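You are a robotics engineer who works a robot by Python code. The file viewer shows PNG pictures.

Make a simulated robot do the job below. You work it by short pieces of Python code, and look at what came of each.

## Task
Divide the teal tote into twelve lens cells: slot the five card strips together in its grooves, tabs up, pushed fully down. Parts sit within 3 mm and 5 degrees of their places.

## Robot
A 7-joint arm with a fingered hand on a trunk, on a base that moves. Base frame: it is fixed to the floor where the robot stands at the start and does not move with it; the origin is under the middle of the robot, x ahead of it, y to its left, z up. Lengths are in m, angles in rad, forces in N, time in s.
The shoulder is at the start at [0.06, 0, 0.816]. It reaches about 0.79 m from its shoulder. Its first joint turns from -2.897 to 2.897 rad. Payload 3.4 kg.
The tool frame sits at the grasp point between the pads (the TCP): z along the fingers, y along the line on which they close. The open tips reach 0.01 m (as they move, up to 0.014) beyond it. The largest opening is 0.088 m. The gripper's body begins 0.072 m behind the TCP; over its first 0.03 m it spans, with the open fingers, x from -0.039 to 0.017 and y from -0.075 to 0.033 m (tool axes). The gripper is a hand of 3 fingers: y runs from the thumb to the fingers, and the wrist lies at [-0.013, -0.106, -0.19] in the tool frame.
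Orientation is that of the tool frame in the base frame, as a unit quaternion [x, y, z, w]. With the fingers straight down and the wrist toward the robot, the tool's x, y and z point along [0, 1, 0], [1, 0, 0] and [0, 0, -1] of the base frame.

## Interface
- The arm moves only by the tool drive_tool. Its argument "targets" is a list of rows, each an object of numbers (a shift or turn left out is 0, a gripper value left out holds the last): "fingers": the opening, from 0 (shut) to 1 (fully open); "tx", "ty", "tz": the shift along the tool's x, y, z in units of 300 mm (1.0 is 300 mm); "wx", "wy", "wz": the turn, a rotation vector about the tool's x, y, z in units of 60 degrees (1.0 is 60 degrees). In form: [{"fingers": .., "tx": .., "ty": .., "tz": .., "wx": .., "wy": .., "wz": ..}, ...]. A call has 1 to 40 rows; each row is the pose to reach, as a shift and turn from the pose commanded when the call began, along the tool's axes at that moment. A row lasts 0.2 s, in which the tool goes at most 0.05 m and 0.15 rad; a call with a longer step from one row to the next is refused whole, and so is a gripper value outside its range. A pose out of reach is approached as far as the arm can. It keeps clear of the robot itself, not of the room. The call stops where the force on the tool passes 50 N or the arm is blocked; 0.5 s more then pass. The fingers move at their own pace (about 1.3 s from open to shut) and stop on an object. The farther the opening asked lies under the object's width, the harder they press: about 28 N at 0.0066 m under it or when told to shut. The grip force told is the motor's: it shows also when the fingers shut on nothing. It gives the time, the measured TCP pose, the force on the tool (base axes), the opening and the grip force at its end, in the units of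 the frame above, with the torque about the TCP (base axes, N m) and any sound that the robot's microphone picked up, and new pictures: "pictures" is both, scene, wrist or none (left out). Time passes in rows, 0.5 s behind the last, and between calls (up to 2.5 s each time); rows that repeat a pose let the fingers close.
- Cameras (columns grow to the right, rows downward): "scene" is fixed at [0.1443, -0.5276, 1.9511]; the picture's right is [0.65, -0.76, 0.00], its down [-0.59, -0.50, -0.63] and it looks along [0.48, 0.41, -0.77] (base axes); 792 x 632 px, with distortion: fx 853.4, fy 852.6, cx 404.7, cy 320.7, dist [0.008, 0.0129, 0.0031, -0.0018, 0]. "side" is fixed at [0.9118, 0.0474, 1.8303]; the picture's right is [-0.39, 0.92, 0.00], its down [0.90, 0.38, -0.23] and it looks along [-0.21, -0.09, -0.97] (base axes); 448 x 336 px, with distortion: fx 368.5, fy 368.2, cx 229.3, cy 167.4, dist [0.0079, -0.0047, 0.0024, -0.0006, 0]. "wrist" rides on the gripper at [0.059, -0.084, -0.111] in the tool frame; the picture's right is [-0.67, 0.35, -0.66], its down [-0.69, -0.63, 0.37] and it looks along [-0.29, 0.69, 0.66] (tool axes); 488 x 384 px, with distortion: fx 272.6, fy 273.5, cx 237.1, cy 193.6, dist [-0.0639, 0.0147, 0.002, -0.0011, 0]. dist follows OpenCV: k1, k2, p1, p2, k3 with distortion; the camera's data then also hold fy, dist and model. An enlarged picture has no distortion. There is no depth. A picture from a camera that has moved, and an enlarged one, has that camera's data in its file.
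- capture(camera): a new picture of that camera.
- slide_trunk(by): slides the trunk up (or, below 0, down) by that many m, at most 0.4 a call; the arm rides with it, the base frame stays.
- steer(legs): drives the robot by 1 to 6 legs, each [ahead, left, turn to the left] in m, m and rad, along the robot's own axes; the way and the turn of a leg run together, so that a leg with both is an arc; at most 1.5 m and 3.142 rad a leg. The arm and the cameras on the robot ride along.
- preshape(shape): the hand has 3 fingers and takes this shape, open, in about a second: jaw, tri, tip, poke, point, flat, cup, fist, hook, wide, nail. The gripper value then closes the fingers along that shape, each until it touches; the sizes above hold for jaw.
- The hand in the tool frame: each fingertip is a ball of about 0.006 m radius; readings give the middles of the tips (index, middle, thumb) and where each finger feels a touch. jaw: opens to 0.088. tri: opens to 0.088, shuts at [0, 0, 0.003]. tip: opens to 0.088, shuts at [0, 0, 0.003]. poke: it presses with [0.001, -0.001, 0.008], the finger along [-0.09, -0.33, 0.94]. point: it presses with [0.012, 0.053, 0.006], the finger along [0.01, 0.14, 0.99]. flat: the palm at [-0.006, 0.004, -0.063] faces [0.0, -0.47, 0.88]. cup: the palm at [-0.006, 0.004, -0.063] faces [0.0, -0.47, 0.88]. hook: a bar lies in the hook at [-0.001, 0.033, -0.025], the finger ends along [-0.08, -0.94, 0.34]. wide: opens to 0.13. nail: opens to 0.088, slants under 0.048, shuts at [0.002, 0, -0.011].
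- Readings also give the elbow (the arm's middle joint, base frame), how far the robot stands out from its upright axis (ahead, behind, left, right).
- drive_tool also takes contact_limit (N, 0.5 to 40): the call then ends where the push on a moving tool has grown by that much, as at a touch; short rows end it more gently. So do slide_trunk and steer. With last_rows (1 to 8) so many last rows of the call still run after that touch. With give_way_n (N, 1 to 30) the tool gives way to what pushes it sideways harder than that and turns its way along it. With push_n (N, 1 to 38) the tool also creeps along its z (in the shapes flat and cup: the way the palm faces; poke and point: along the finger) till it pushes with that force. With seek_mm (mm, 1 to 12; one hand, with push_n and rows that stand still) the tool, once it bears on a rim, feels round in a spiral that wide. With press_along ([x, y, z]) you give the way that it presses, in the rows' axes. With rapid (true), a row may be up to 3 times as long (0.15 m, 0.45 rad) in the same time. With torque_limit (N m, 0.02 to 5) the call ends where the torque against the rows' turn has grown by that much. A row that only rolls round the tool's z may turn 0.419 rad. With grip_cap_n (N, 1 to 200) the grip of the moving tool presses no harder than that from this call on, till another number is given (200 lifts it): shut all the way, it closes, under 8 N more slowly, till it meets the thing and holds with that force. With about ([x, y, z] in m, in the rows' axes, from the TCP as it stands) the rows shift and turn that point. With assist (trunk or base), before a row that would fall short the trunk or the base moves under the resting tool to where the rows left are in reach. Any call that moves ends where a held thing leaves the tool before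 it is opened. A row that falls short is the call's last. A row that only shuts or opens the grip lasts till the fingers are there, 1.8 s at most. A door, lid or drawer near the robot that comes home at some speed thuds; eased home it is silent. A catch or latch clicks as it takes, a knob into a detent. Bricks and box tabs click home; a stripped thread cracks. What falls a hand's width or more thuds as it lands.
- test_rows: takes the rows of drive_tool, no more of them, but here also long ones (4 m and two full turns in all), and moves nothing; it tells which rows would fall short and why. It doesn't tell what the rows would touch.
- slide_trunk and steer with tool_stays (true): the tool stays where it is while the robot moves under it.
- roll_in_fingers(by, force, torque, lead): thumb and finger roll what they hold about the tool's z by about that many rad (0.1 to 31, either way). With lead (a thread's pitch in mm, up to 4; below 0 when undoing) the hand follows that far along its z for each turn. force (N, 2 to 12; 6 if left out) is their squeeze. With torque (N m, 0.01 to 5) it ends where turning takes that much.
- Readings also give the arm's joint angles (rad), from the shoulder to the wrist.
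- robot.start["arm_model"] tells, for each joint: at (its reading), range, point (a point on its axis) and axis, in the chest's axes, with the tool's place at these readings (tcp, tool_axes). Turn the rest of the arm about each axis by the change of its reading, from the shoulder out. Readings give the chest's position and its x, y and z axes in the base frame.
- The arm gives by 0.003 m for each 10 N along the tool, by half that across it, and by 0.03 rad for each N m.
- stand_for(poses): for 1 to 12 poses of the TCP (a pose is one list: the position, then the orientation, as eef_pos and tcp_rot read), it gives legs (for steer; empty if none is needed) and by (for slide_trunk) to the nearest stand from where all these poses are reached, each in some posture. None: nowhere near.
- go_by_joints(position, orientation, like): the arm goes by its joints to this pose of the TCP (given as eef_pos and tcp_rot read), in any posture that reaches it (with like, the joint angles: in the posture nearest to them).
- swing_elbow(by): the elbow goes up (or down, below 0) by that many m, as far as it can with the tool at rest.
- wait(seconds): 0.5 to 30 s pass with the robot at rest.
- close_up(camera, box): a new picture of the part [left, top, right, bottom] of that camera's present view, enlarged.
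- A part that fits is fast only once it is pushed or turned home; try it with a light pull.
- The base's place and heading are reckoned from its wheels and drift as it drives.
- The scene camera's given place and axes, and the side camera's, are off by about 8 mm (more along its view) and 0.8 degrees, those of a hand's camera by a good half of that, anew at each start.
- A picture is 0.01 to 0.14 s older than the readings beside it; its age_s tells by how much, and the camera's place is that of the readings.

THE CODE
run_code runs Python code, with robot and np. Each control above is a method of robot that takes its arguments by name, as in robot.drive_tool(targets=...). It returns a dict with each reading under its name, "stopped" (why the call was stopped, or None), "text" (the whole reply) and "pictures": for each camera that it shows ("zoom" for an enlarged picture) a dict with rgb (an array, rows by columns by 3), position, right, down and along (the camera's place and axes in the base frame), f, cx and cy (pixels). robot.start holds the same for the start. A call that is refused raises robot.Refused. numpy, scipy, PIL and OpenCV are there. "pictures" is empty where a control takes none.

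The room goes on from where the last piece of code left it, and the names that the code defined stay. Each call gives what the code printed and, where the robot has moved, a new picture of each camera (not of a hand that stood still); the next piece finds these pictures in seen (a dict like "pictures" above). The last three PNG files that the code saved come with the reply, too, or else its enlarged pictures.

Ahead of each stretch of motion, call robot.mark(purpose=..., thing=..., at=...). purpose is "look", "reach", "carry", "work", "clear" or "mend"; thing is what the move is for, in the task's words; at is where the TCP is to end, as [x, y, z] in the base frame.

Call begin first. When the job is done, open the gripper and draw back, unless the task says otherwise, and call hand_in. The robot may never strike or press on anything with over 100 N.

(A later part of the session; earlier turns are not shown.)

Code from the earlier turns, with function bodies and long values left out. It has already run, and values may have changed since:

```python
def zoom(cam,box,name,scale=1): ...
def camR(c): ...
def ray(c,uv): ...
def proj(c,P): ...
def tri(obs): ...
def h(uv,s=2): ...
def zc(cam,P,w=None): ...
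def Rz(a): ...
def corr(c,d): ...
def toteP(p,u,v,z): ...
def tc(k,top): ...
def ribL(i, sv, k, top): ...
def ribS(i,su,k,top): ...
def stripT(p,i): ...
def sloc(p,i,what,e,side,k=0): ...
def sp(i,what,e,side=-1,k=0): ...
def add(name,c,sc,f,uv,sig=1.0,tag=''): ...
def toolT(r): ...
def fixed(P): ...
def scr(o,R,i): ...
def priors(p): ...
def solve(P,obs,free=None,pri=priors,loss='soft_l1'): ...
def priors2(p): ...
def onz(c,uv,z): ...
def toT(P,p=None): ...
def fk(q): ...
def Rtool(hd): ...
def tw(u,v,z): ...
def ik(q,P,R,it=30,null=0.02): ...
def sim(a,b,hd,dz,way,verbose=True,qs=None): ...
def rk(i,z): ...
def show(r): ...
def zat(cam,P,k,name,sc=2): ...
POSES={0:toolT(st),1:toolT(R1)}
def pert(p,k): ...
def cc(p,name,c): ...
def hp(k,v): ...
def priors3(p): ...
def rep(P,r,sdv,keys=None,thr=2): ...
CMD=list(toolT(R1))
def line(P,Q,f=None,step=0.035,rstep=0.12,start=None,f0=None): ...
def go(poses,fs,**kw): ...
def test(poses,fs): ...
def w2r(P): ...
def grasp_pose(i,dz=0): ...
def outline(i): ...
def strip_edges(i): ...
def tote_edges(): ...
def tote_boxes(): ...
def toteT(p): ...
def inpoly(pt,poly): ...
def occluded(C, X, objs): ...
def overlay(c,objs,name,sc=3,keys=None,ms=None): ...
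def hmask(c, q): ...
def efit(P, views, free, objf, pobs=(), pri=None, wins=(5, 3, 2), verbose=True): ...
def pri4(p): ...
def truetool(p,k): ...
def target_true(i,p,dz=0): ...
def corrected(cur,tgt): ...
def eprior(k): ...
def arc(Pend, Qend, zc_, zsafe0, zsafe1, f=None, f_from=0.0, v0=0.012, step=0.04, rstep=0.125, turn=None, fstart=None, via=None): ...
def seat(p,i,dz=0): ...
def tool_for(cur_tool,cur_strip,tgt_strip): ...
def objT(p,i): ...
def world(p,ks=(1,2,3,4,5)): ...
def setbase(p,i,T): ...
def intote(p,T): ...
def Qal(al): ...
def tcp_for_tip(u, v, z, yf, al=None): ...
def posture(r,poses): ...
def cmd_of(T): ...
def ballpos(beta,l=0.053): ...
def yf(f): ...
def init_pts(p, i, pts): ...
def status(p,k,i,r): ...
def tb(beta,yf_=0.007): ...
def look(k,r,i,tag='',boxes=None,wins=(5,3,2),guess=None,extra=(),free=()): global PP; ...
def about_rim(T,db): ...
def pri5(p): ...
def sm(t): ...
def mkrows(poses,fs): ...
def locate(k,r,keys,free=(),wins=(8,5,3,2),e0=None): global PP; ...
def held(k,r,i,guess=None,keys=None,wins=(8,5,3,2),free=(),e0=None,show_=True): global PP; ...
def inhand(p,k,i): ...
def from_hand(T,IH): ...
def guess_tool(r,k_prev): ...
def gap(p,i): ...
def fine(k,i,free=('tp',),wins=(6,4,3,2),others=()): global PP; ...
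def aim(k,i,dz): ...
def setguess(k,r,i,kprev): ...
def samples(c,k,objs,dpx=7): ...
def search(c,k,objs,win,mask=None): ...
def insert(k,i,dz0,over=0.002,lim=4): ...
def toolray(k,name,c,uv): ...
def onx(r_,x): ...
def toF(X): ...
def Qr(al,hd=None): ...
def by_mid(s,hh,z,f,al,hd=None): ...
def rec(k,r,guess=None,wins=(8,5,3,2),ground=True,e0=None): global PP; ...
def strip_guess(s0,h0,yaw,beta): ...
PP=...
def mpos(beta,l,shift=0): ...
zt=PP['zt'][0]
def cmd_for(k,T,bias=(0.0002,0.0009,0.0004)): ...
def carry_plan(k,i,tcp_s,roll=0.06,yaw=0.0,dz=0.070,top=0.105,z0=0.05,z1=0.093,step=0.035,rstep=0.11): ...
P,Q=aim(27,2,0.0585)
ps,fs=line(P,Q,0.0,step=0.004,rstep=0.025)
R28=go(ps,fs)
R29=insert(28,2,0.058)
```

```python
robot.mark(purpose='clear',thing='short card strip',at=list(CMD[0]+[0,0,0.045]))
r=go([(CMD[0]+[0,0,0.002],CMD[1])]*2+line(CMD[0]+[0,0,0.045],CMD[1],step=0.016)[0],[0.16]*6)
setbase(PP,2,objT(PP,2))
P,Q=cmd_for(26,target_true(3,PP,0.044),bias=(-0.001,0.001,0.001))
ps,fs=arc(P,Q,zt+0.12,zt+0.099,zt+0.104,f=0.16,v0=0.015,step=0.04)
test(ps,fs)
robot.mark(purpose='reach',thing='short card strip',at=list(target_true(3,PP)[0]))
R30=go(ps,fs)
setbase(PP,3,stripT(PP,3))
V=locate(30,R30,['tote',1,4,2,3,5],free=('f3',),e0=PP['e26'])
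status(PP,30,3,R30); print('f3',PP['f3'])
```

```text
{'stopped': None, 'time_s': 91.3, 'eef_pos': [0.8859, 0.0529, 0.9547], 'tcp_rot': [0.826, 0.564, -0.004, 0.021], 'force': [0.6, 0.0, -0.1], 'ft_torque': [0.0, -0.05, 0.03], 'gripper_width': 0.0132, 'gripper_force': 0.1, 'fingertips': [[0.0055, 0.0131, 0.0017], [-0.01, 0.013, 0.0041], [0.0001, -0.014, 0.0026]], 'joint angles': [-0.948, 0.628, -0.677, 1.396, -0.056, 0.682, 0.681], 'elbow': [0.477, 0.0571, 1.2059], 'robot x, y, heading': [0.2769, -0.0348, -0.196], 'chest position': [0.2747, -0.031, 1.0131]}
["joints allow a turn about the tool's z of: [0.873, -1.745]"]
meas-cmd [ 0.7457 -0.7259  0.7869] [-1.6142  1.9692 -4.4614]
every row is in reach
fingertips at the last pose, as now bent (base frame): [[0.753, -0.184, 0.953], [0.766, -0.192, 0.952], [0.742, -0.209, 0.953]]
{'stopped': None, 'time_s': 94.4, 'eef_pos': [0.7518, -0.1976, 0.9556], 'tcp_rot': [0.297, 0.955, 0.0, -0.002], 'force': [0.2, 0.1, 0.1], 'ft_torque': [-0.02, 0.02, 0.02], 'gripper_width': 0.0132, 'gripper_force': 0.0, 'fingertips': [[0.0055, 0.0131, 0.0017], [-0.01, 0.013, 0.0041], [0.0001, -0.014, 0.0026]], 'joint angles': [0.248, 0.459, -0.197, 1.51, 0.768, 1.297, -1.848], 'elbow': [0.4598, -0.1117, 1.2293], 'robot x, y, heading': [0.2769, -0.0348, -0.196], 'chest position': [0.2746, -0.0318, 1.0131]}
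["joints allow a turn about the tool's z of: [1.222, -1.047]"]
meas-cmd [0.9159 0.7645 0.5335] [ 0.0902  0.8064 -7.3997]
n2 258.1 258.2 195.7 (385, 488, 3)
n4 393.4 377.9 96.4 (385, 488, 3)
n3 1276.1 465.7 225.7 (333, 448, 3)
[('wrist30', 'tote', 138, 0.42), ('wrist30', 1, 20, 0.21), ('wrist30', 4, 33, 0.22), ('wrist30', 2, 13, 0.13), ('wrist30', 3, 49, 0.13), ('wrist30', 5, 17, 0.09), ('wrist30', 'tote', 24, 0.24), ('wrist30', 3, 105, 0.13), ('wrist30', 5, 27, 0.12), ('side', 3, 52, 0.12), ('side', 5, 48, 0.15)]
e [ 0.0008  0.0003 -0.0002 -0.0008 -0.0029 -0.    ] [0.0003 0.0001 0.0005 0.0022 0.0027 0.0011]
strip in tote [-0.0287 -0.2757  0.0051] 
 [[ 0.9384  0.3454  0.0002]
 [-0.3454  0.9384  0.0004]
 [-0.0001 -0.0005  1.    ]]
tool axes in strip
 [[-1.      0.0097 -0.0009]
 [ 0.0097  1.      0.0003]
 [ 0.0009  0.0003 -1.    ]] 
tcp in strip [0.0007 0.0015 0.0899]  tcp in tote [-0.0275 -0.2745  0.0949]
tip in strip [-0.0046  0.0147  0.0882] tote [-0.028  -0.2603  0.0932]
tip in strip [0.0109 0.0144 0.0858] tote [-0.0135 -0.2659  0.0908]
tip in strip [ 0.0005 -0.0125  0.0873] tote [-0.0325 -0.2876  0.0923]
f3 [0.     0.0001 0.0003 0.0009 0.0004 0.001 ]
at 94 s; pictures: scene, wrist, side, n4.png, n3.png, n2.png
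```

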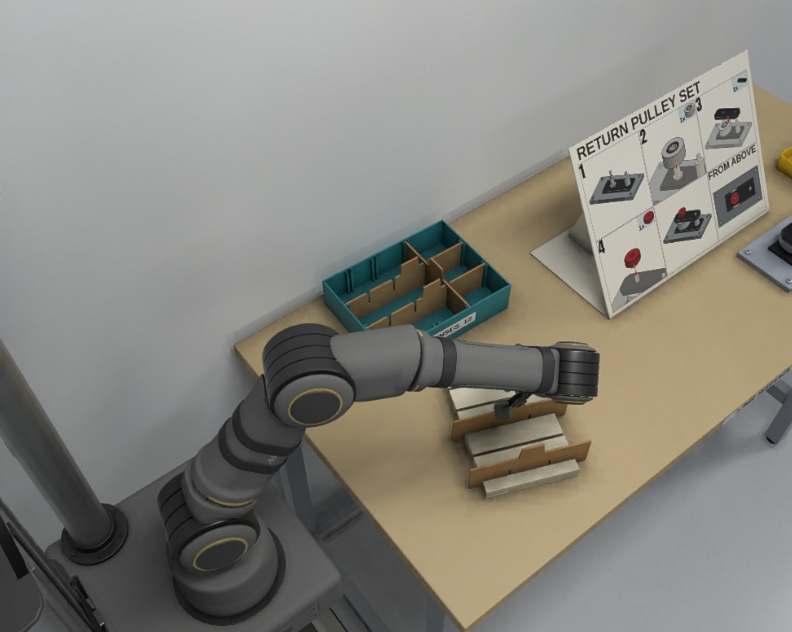

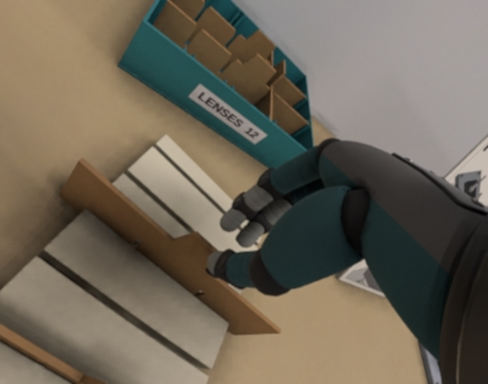

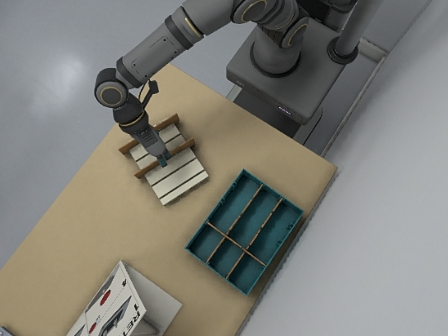

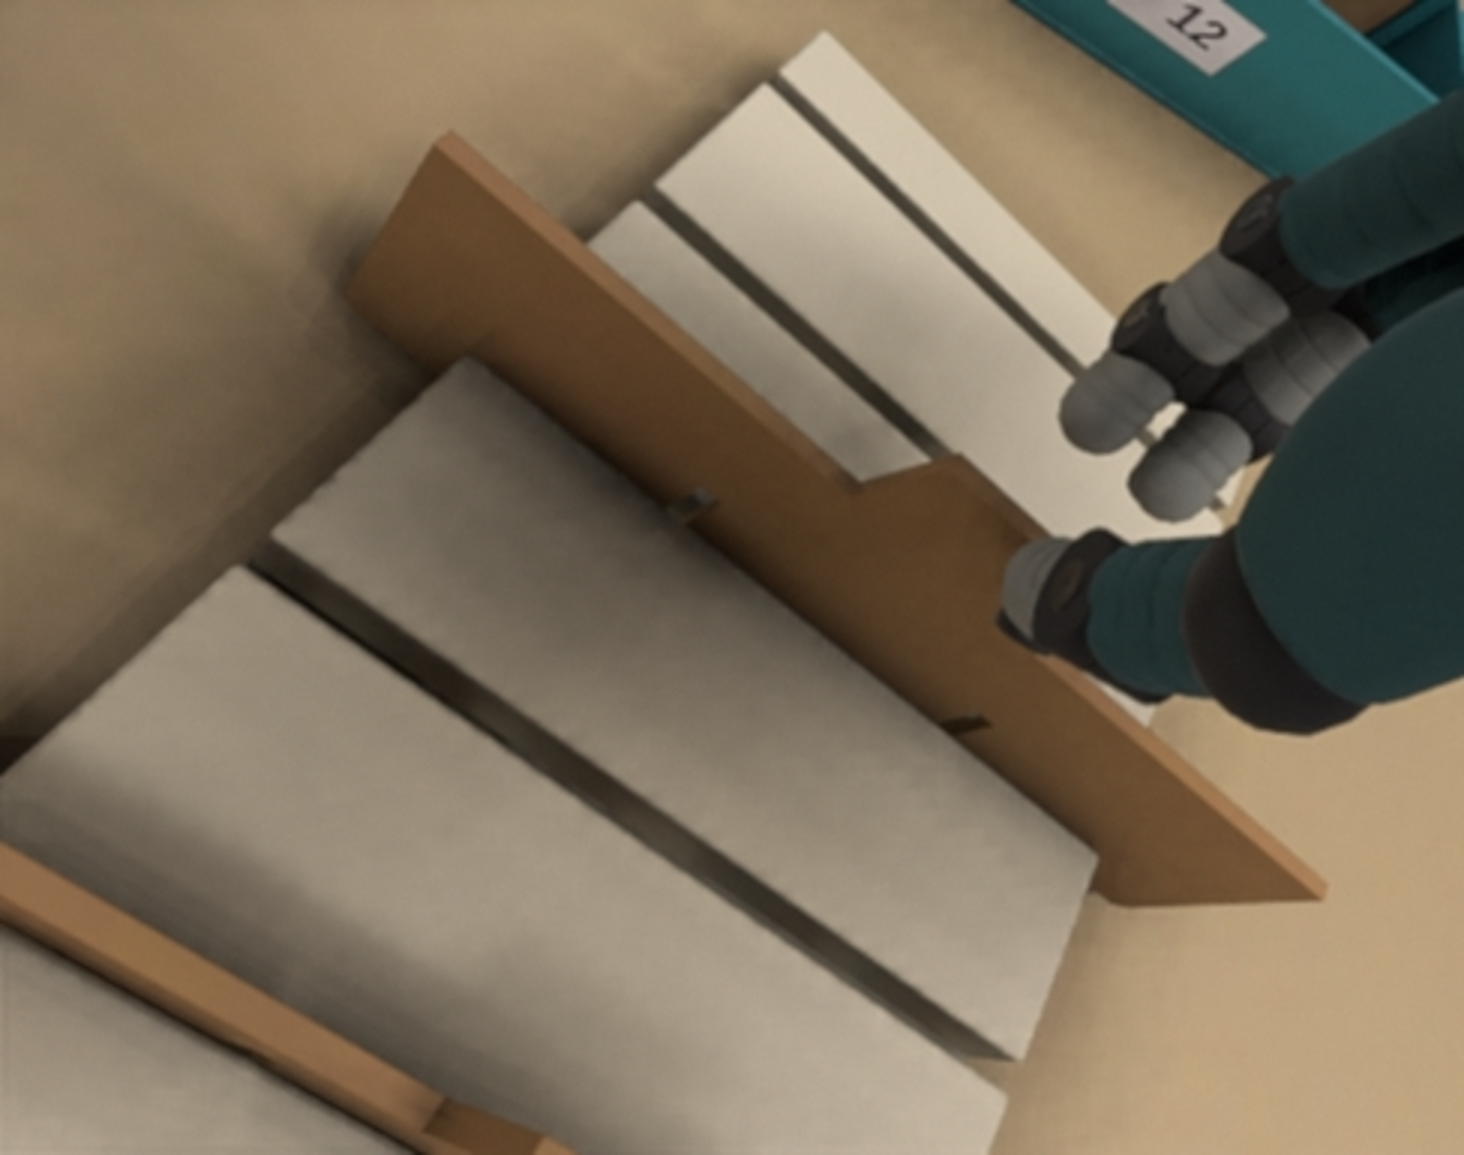

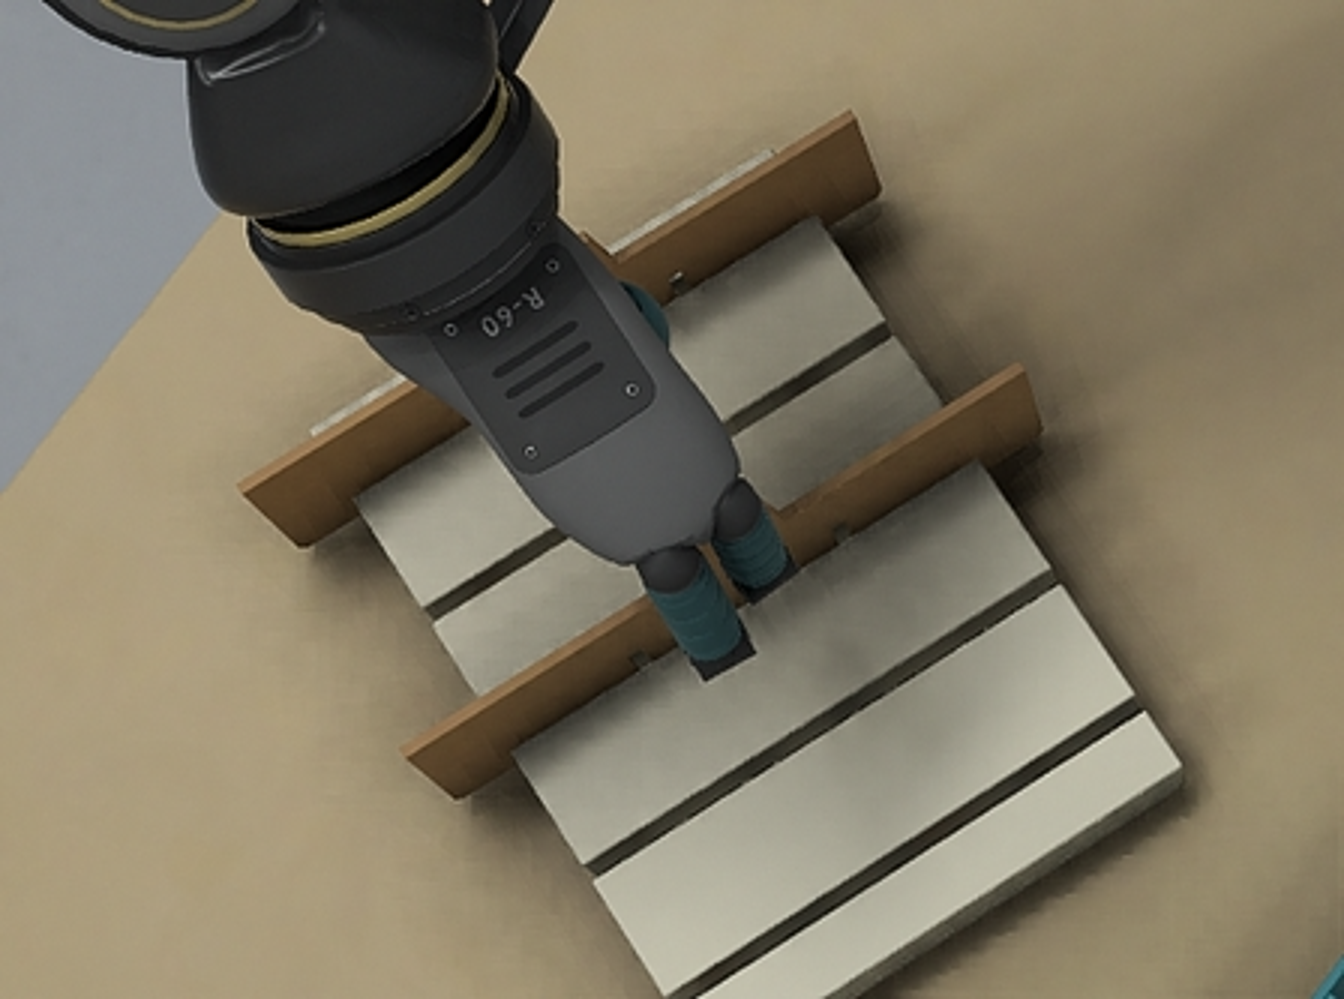

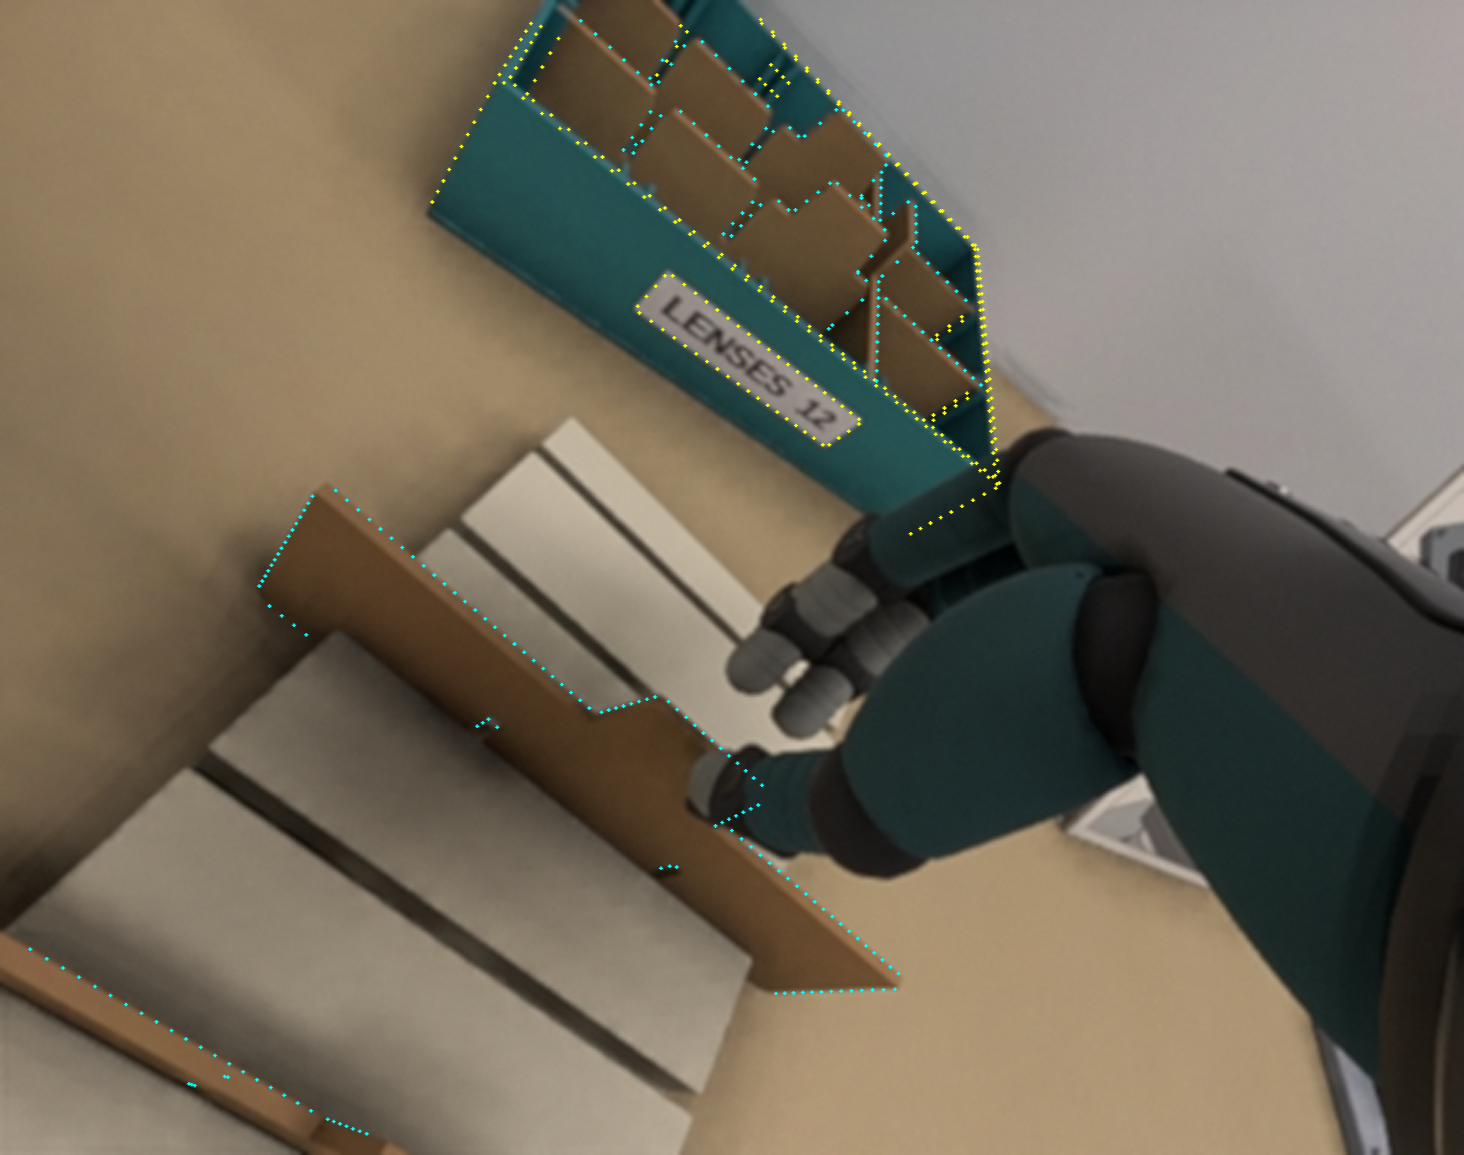

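```python
so,sR=objT(PP,3); Q=Rtool(PP['s3'][2]+np.pi/2)
P,Qc=corrected(truetool(PP,30),(so+sR@np.array([-0.003,-0.0007,0.047]),Q))
ps,fs=line(P,Qc,0.16,step=0.014)
R31=go(ps+[ps[-1]],fs+[0.0],grip_cap_n=6)
V=held(31,R31,3,keys=['tote',3,5,1,4],wins=(8,5,3,2),e0=PP['e30'])
```

```text
{'stopped': None, 'time_s': 96.9, 'eef_pos': [0.7468, -0.1969, 0.9126], 'tcp_rot': [0.294, 0.956, 0.0, -0.001], 'force': [-0.4, -0.9, 0.2], 'ft_torque': [0.0, -0.01, -0.01], 'gripper_width': 0.0, 'gripper_force': 6.0, 'fingertips': [[0.0053, 0.0029, 0.0043], [-0.0087, 0.0039, 0.0031], [-0.0005, -0.0077, 0.0029]], 'joint angles': [0.22, 0.504, -0.234, 1.59, 0.819, 1.225, -1.955], 'elbow': [0.4738, -0.112, 1.2241], 'robot x, y, heading': [0.2769, -0.0348, -0.196], 'chest position': [0.2744, -0.0323, 1.0128]}
['touch: [[0.005, -0.0004, 0.0036], [-0.0089, -0.0002, 0.0043], [-0.0004, -0.0043, 0.002]]', "joints allow a turn about the tool's z of: [1.222, -1.571]"]
meas-cmd [0.2657 1.213  0.3996] [-0.1165 -0.1748 -9.7352]
n1 3580.6 -48.3 -85.8 (632, 792, 3)
n2 258.1 258.2 195.7 (385, 488, 3)
n3 1020.9 401.2 192.3 (333, 448, 3)
[('scene', 3, 100, 0.12), ('scene', 5, 231, 0.24), ('side', 'tote', 103, 0.52), ('side', 3, 39, 0.14), ('side', 5, 35, 0.1), ('wrist31', 'tote', 117, 0.47), ('wrist31', 3, 71, 0.1), ('wrist31', 5, 20, 0.1), ('wrist31', 1, 11, 0.24), ('wrist31', 4, 26, 0.13)]
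e [-0.0001  0.0016  0.0004  0.0001 -0.0019  0.0025] sd [0.0002 0.0003 0.0003 0.0048 0.0036 0.002 ]
strip in tote [-0.0284 -0.2752  0.005 ] 
 [[ 0.9384  0.3445 -0.0271]
 [-0.3455  0.9357 -0.0714]
 [ 0.0007  0.0763  0.9971]]
tool axes in strip
 [[-1.      0.0007 -0.0011]
 [ 0.0008  0.9971 -0.0758]
 [ 0.0011 -0.0758 -0.9971]] 
tcp in strip [-0.0054  0.003   0.0474]  tcp in tote [-0.0337 -0.2739  0.0525]
tip in strip [-0.0107  0.0056  0.0429] tote [-0.0376 -0.2694  0.0482]
tip in strip [0.0033 0.0067 0.044 ] tote [-0.0241 -0.2733  0.0494]
tip in strip [-0.0049 -0.0049  0.0451] tote [-0.0358 -0.2813  0.0496]
at 97 s; pictures: scene, wrist, side, n1.png, n2.png, n3.png
```

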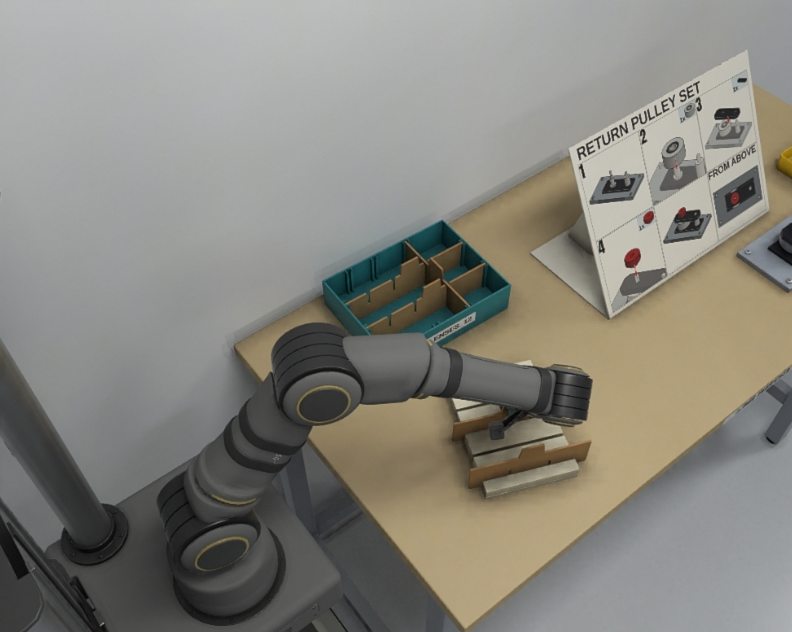

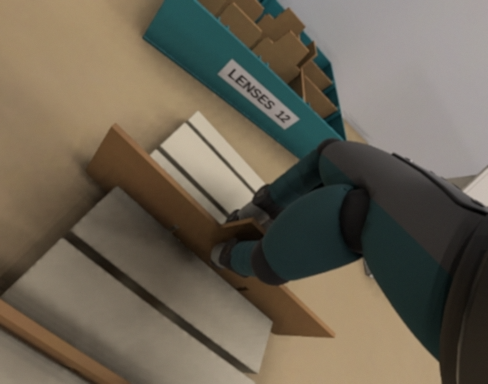

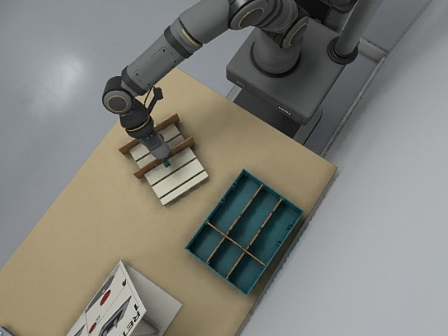

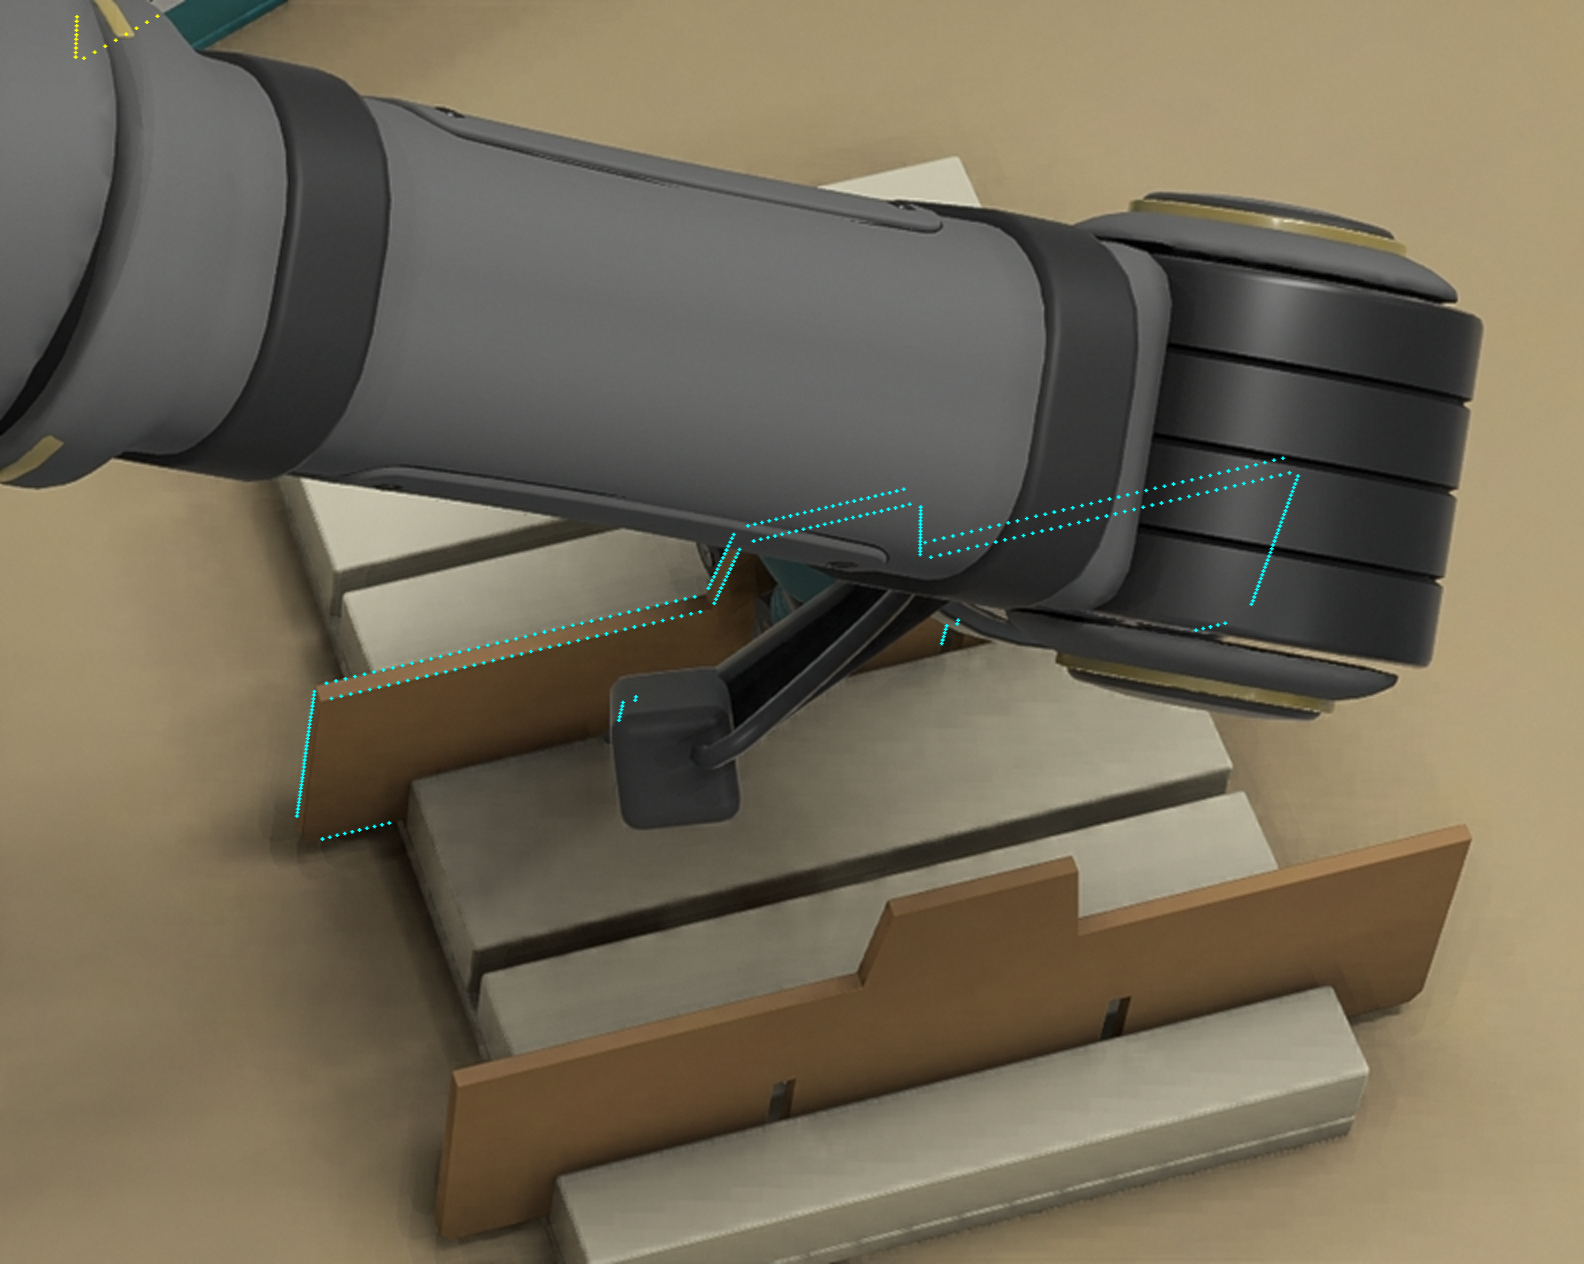

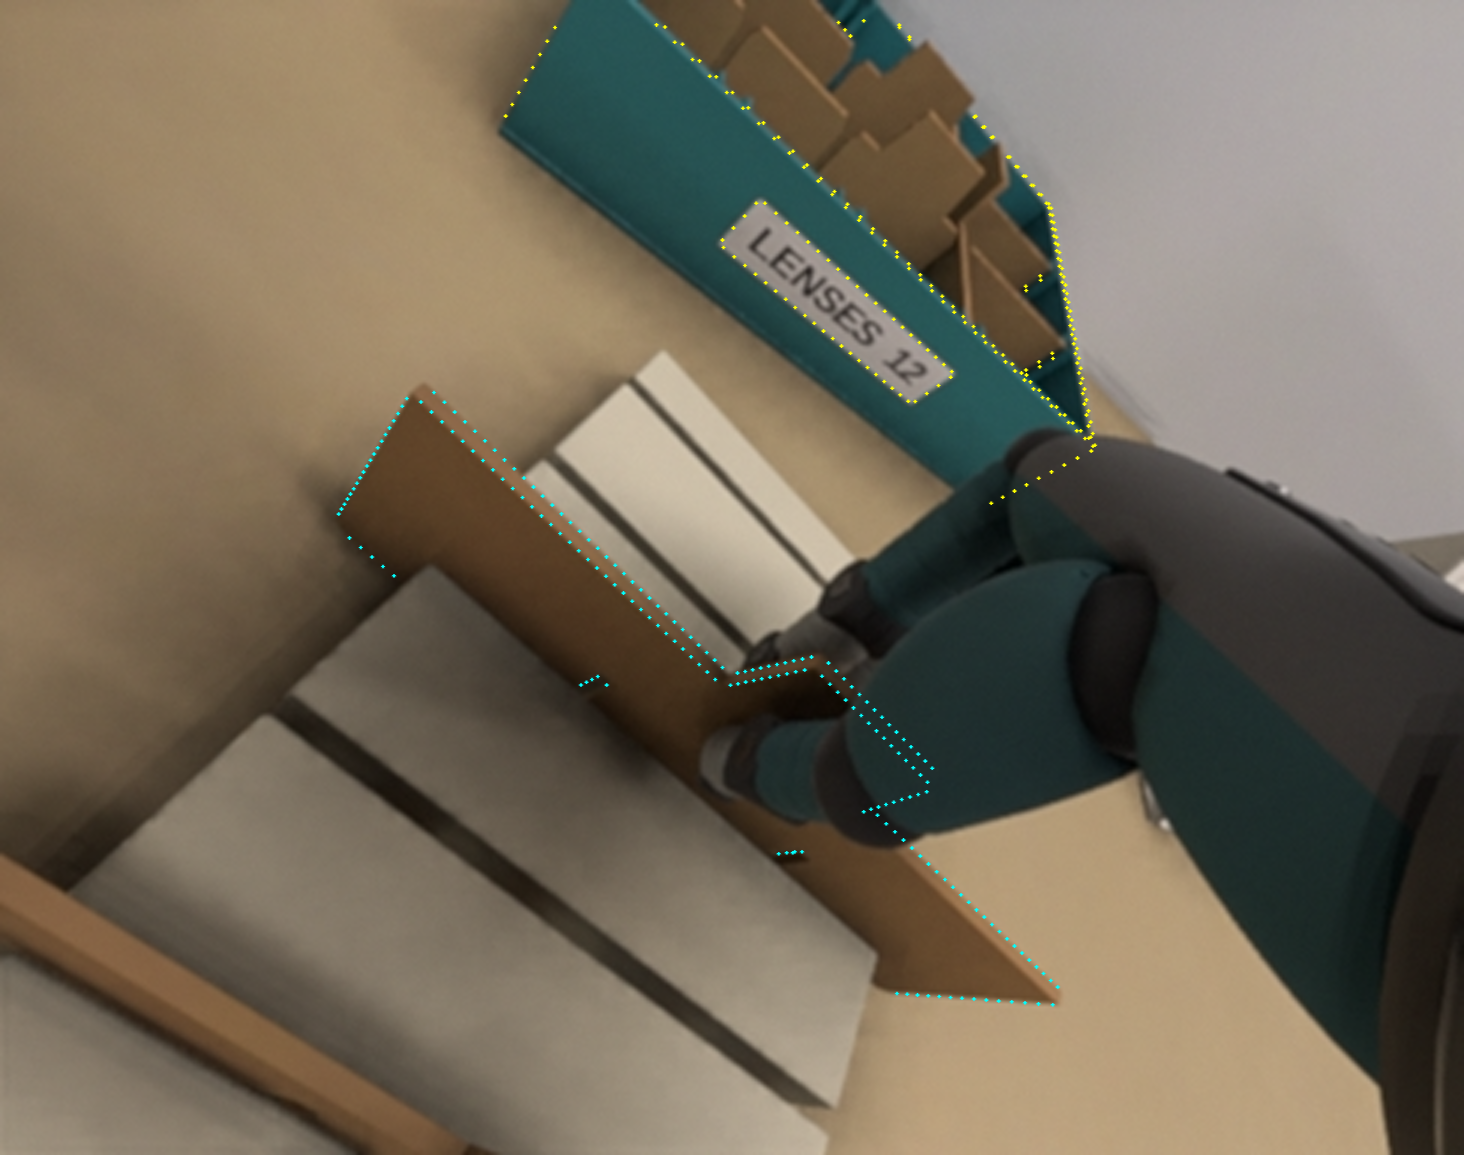

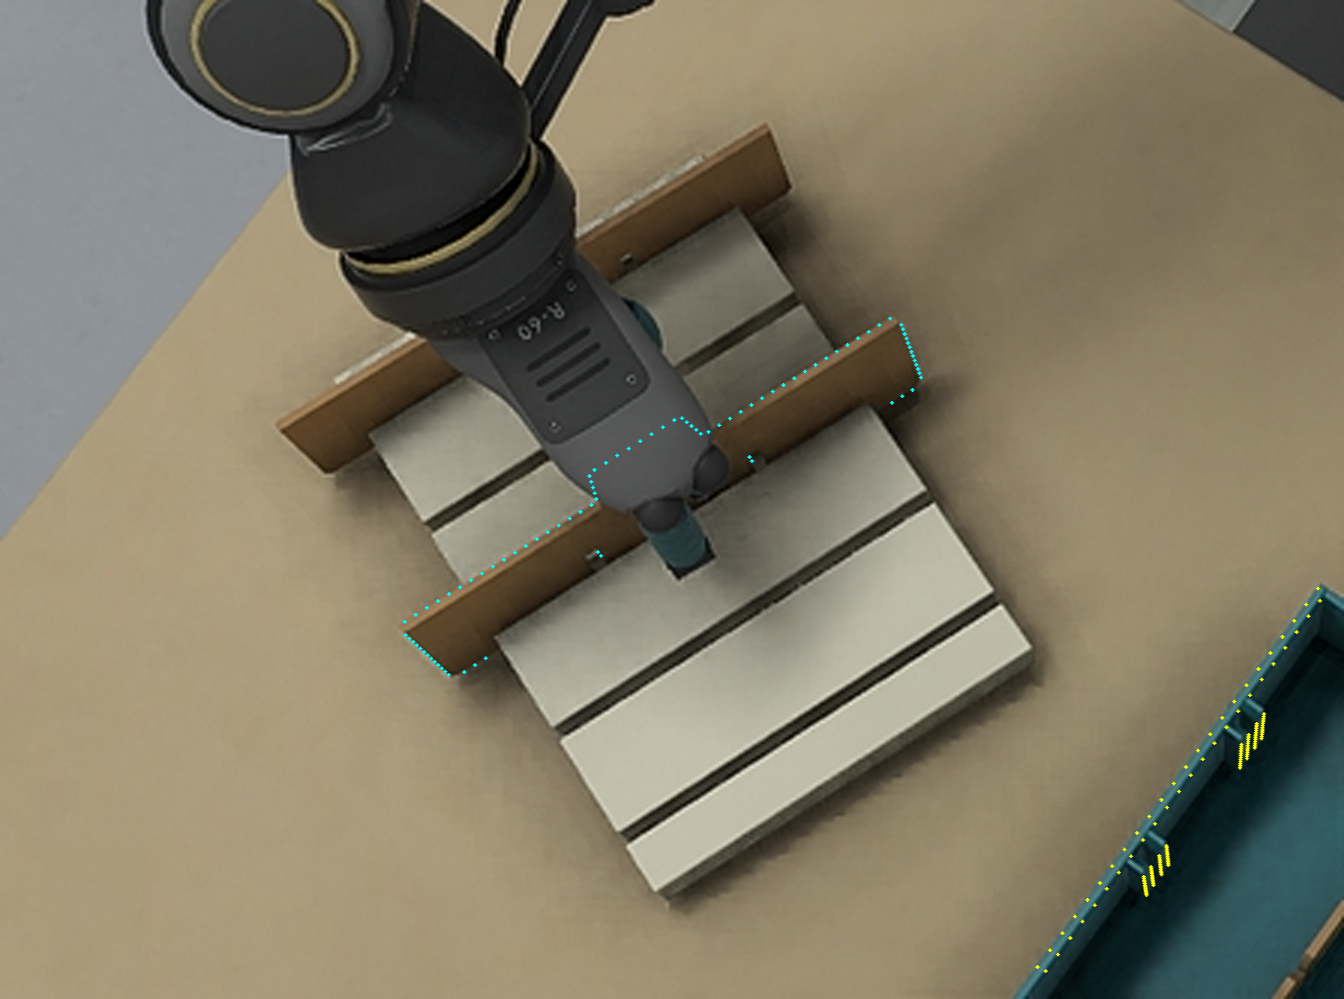

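```python
ps,fs,IHg=carry_plan(31,3,(-0.0052,0.002,0.0478),roll=0.025,yaw=-0.10,dz=0.078,z0=0.05,z1=0.094,top=0.106)
test(ps,fs)
robot.mark(purpose='carry',thing='short card strip',at=list(ps[-1][0]))
R32=go(ps,fs)
POSES[32]=toolT(R32); PP['e32']=PP['e28'].copy(); setbase(PP,3,from_hand(truetool(PP,32),IHg))
V=fine(32,3,wins=(14,9,5,3,2),others=(1,4,2))
```

```text
[-0.115 -0.259  0.014] [ 0.058 -0.303  0.014]
[-0.115 -0.259  0.03 ] [ 0.058 -0.303  0.029]
[-0.115 -0.259  0.054] [ 0.058 -0.303  0.054]
[-0.112 -0.232  0.078] [ 0.056 -0.291  0.077]
[-0.108 -0.2    0.089] [ 0.053 -0.278  0.089]
[-0.103 -0.169  0.097] [ 0.048 -0.263  0.097]
[-0.097 -0.139  0.102] [ 0.043 -0.249  0.102]
[-0.091 -0.109  0.105] [ 0.037 -0.233  0.105]
[-0.083 -0.08   0.106] [ 0.03  -0.217  0.106]
[-0.075 -0.051  0.106] [ 0.023 -0.2    0.106]
[-0.067 -0.024  0.105] [ 0.015 -0.182  0.106]
[-0.058  0.003  0.104] [ 0.006 -0.163  0.105]
[-0.048  0.029  0.103] [-0.003 -0.143  0.104]
[-0.039  0.054  0.101] [-0.012 -0.122  0.102]
[-0.029  0.077  0.098] [-0.021 -0.101  0.098]
[-0.025  0.087  0.09 ] [-0.025 -0.091  0.09 ]
[-0.025  0.087  0.081] [-0.025 -0.091  0.081]
[[-0.995   0.0998  0.0025]
 [ 0.0998  0.9947  0.0249]
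 [ 0.      0.025  -0.9997]]
every row is in reach
fingertips at the last pose, as now bent (base frame): [[0.828, 0.076, 0.986], [0.824, 0.062, 0.987], [0.816, 0.075, 0.987]]
{'stopped': None, 'time_s': 100.9, 'eef_pos': [0.8232, 0.0721, 0.9897], 'tcp_rot': [0.818, 0.575, 0.005, 0.011], 'force': [-0.2, 0.4, -0.3], 'ft_torque': [0.01, -0.01, 0.02], 'gripper_width': 0.0, 'gripper_force': 5.7, 'fingertips': [[0.0053, 0.0029, 0.0043], [-0.0092, 0.0055, 0.0031], [-0.0005, -0.0077, 0.0029]], 'joint angles': [-0.656, 0.279, -0.124, 1.649, -0.567, 0.759, 1.021], 'elbow': [0.4301, -0.0008, 1.2551], 'robot x, y, heading': [0.2769, -0.0348, -0.196], 'chest position': [0.2747, -0.0312, 1.0123]}
['touch: [[0.0055, -0.0016, 0.0035], [-0.009, 0.0011, 0.0029], [-0.0005, -0.0029, 0.0029]]', "joints allow a turn about the tool's z of: [1.396, -2.269]"]
meas-cmd [0.5917 0.2546 0.7515] [-3.7898  2.6801 -4.772 ]
[('side', 'tote', 178, 0.33), ('side', 3, 53, 0.22), ('side', 1, 61, 0.25), ('side', 2, 24, 0.83), ('scene', 'tote', 286, 0.38), ('scene', 3, 217, 0.28), ('scene', 1, 123, 0.31), ('scene', 4, 33, 0.37), ('scene', 2, 69, 1.51), ('wrist32', 'tote', 116, 0.3), ('wrist32', 3, 155, 0.16), ('wrist32', 1, 17, 0.4), ('wrist32', 2, 45, 0.21), ('side', 'tote', 205, 0.29), ('side', 3, 68, 0.23), ('side', 4, 49, 0.2), ('side', 2, 8, 0.72), ('scene', 'tote', 379, 0.26), ('scene', 3, 226, 0.11), ('scene', 1, 100, 0.1), ('scene', 4, 217, 0.13), ('scene', 2, 152, 1.26), ('wrist32', 'tote', 94, 0.53), ('wrist32', 3, 79, 0.18), ('wrist32', 4, 31, 0.27), ('side', 'tote', 351, 0.37), ('side', 3, 48, 0.17), ('side', 1, 53, 0.29), ('side', 4, 17, 0.43), ('side', 2, 28, 0.55), ('scene', 'tote', 551, 0.2), ('scene', 3, 189, 0.09), ('scene', 1, 132, 0.17), ('scene', 4, 167, 0.17), ('scene', 2, 125, 0.97), ('wrist32',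 'tote', 173, 0.5), ('wrist32', 3, 96, 0.24), ('wrist32', 1, 26, 0.15), ('wrist32', 4, 8, 0.13), ('wrist32', 2, 20, 0.3)]
tp [ 0.8441  0.0629 -0.2408] e [-0.0006  0.0013  0.001  -0.0024 -0.0016  0.0018] sd [0.0001 0.     0.0001 0.0008 0.001  0.0004]
ends vs seat (mm; along, across, up): [array([ 0.8,  0.3, 76.9]), array([ 0.8,  0.5, 80.7])] rot (mrad) [  8.3 -21.2   1.3]
tcp in strip [-0.0048  0.001   0.0486] 
 [[-0.9945  0.1042 -0.0123]
 [ 0.104   0.9944  0.017 ]
 [ 0.0141  0.0157 -0.9998]]
at 101 s; pictures: scene, wrist, side, fine_side.png, fine_scene.png, fine_wrist.png
```

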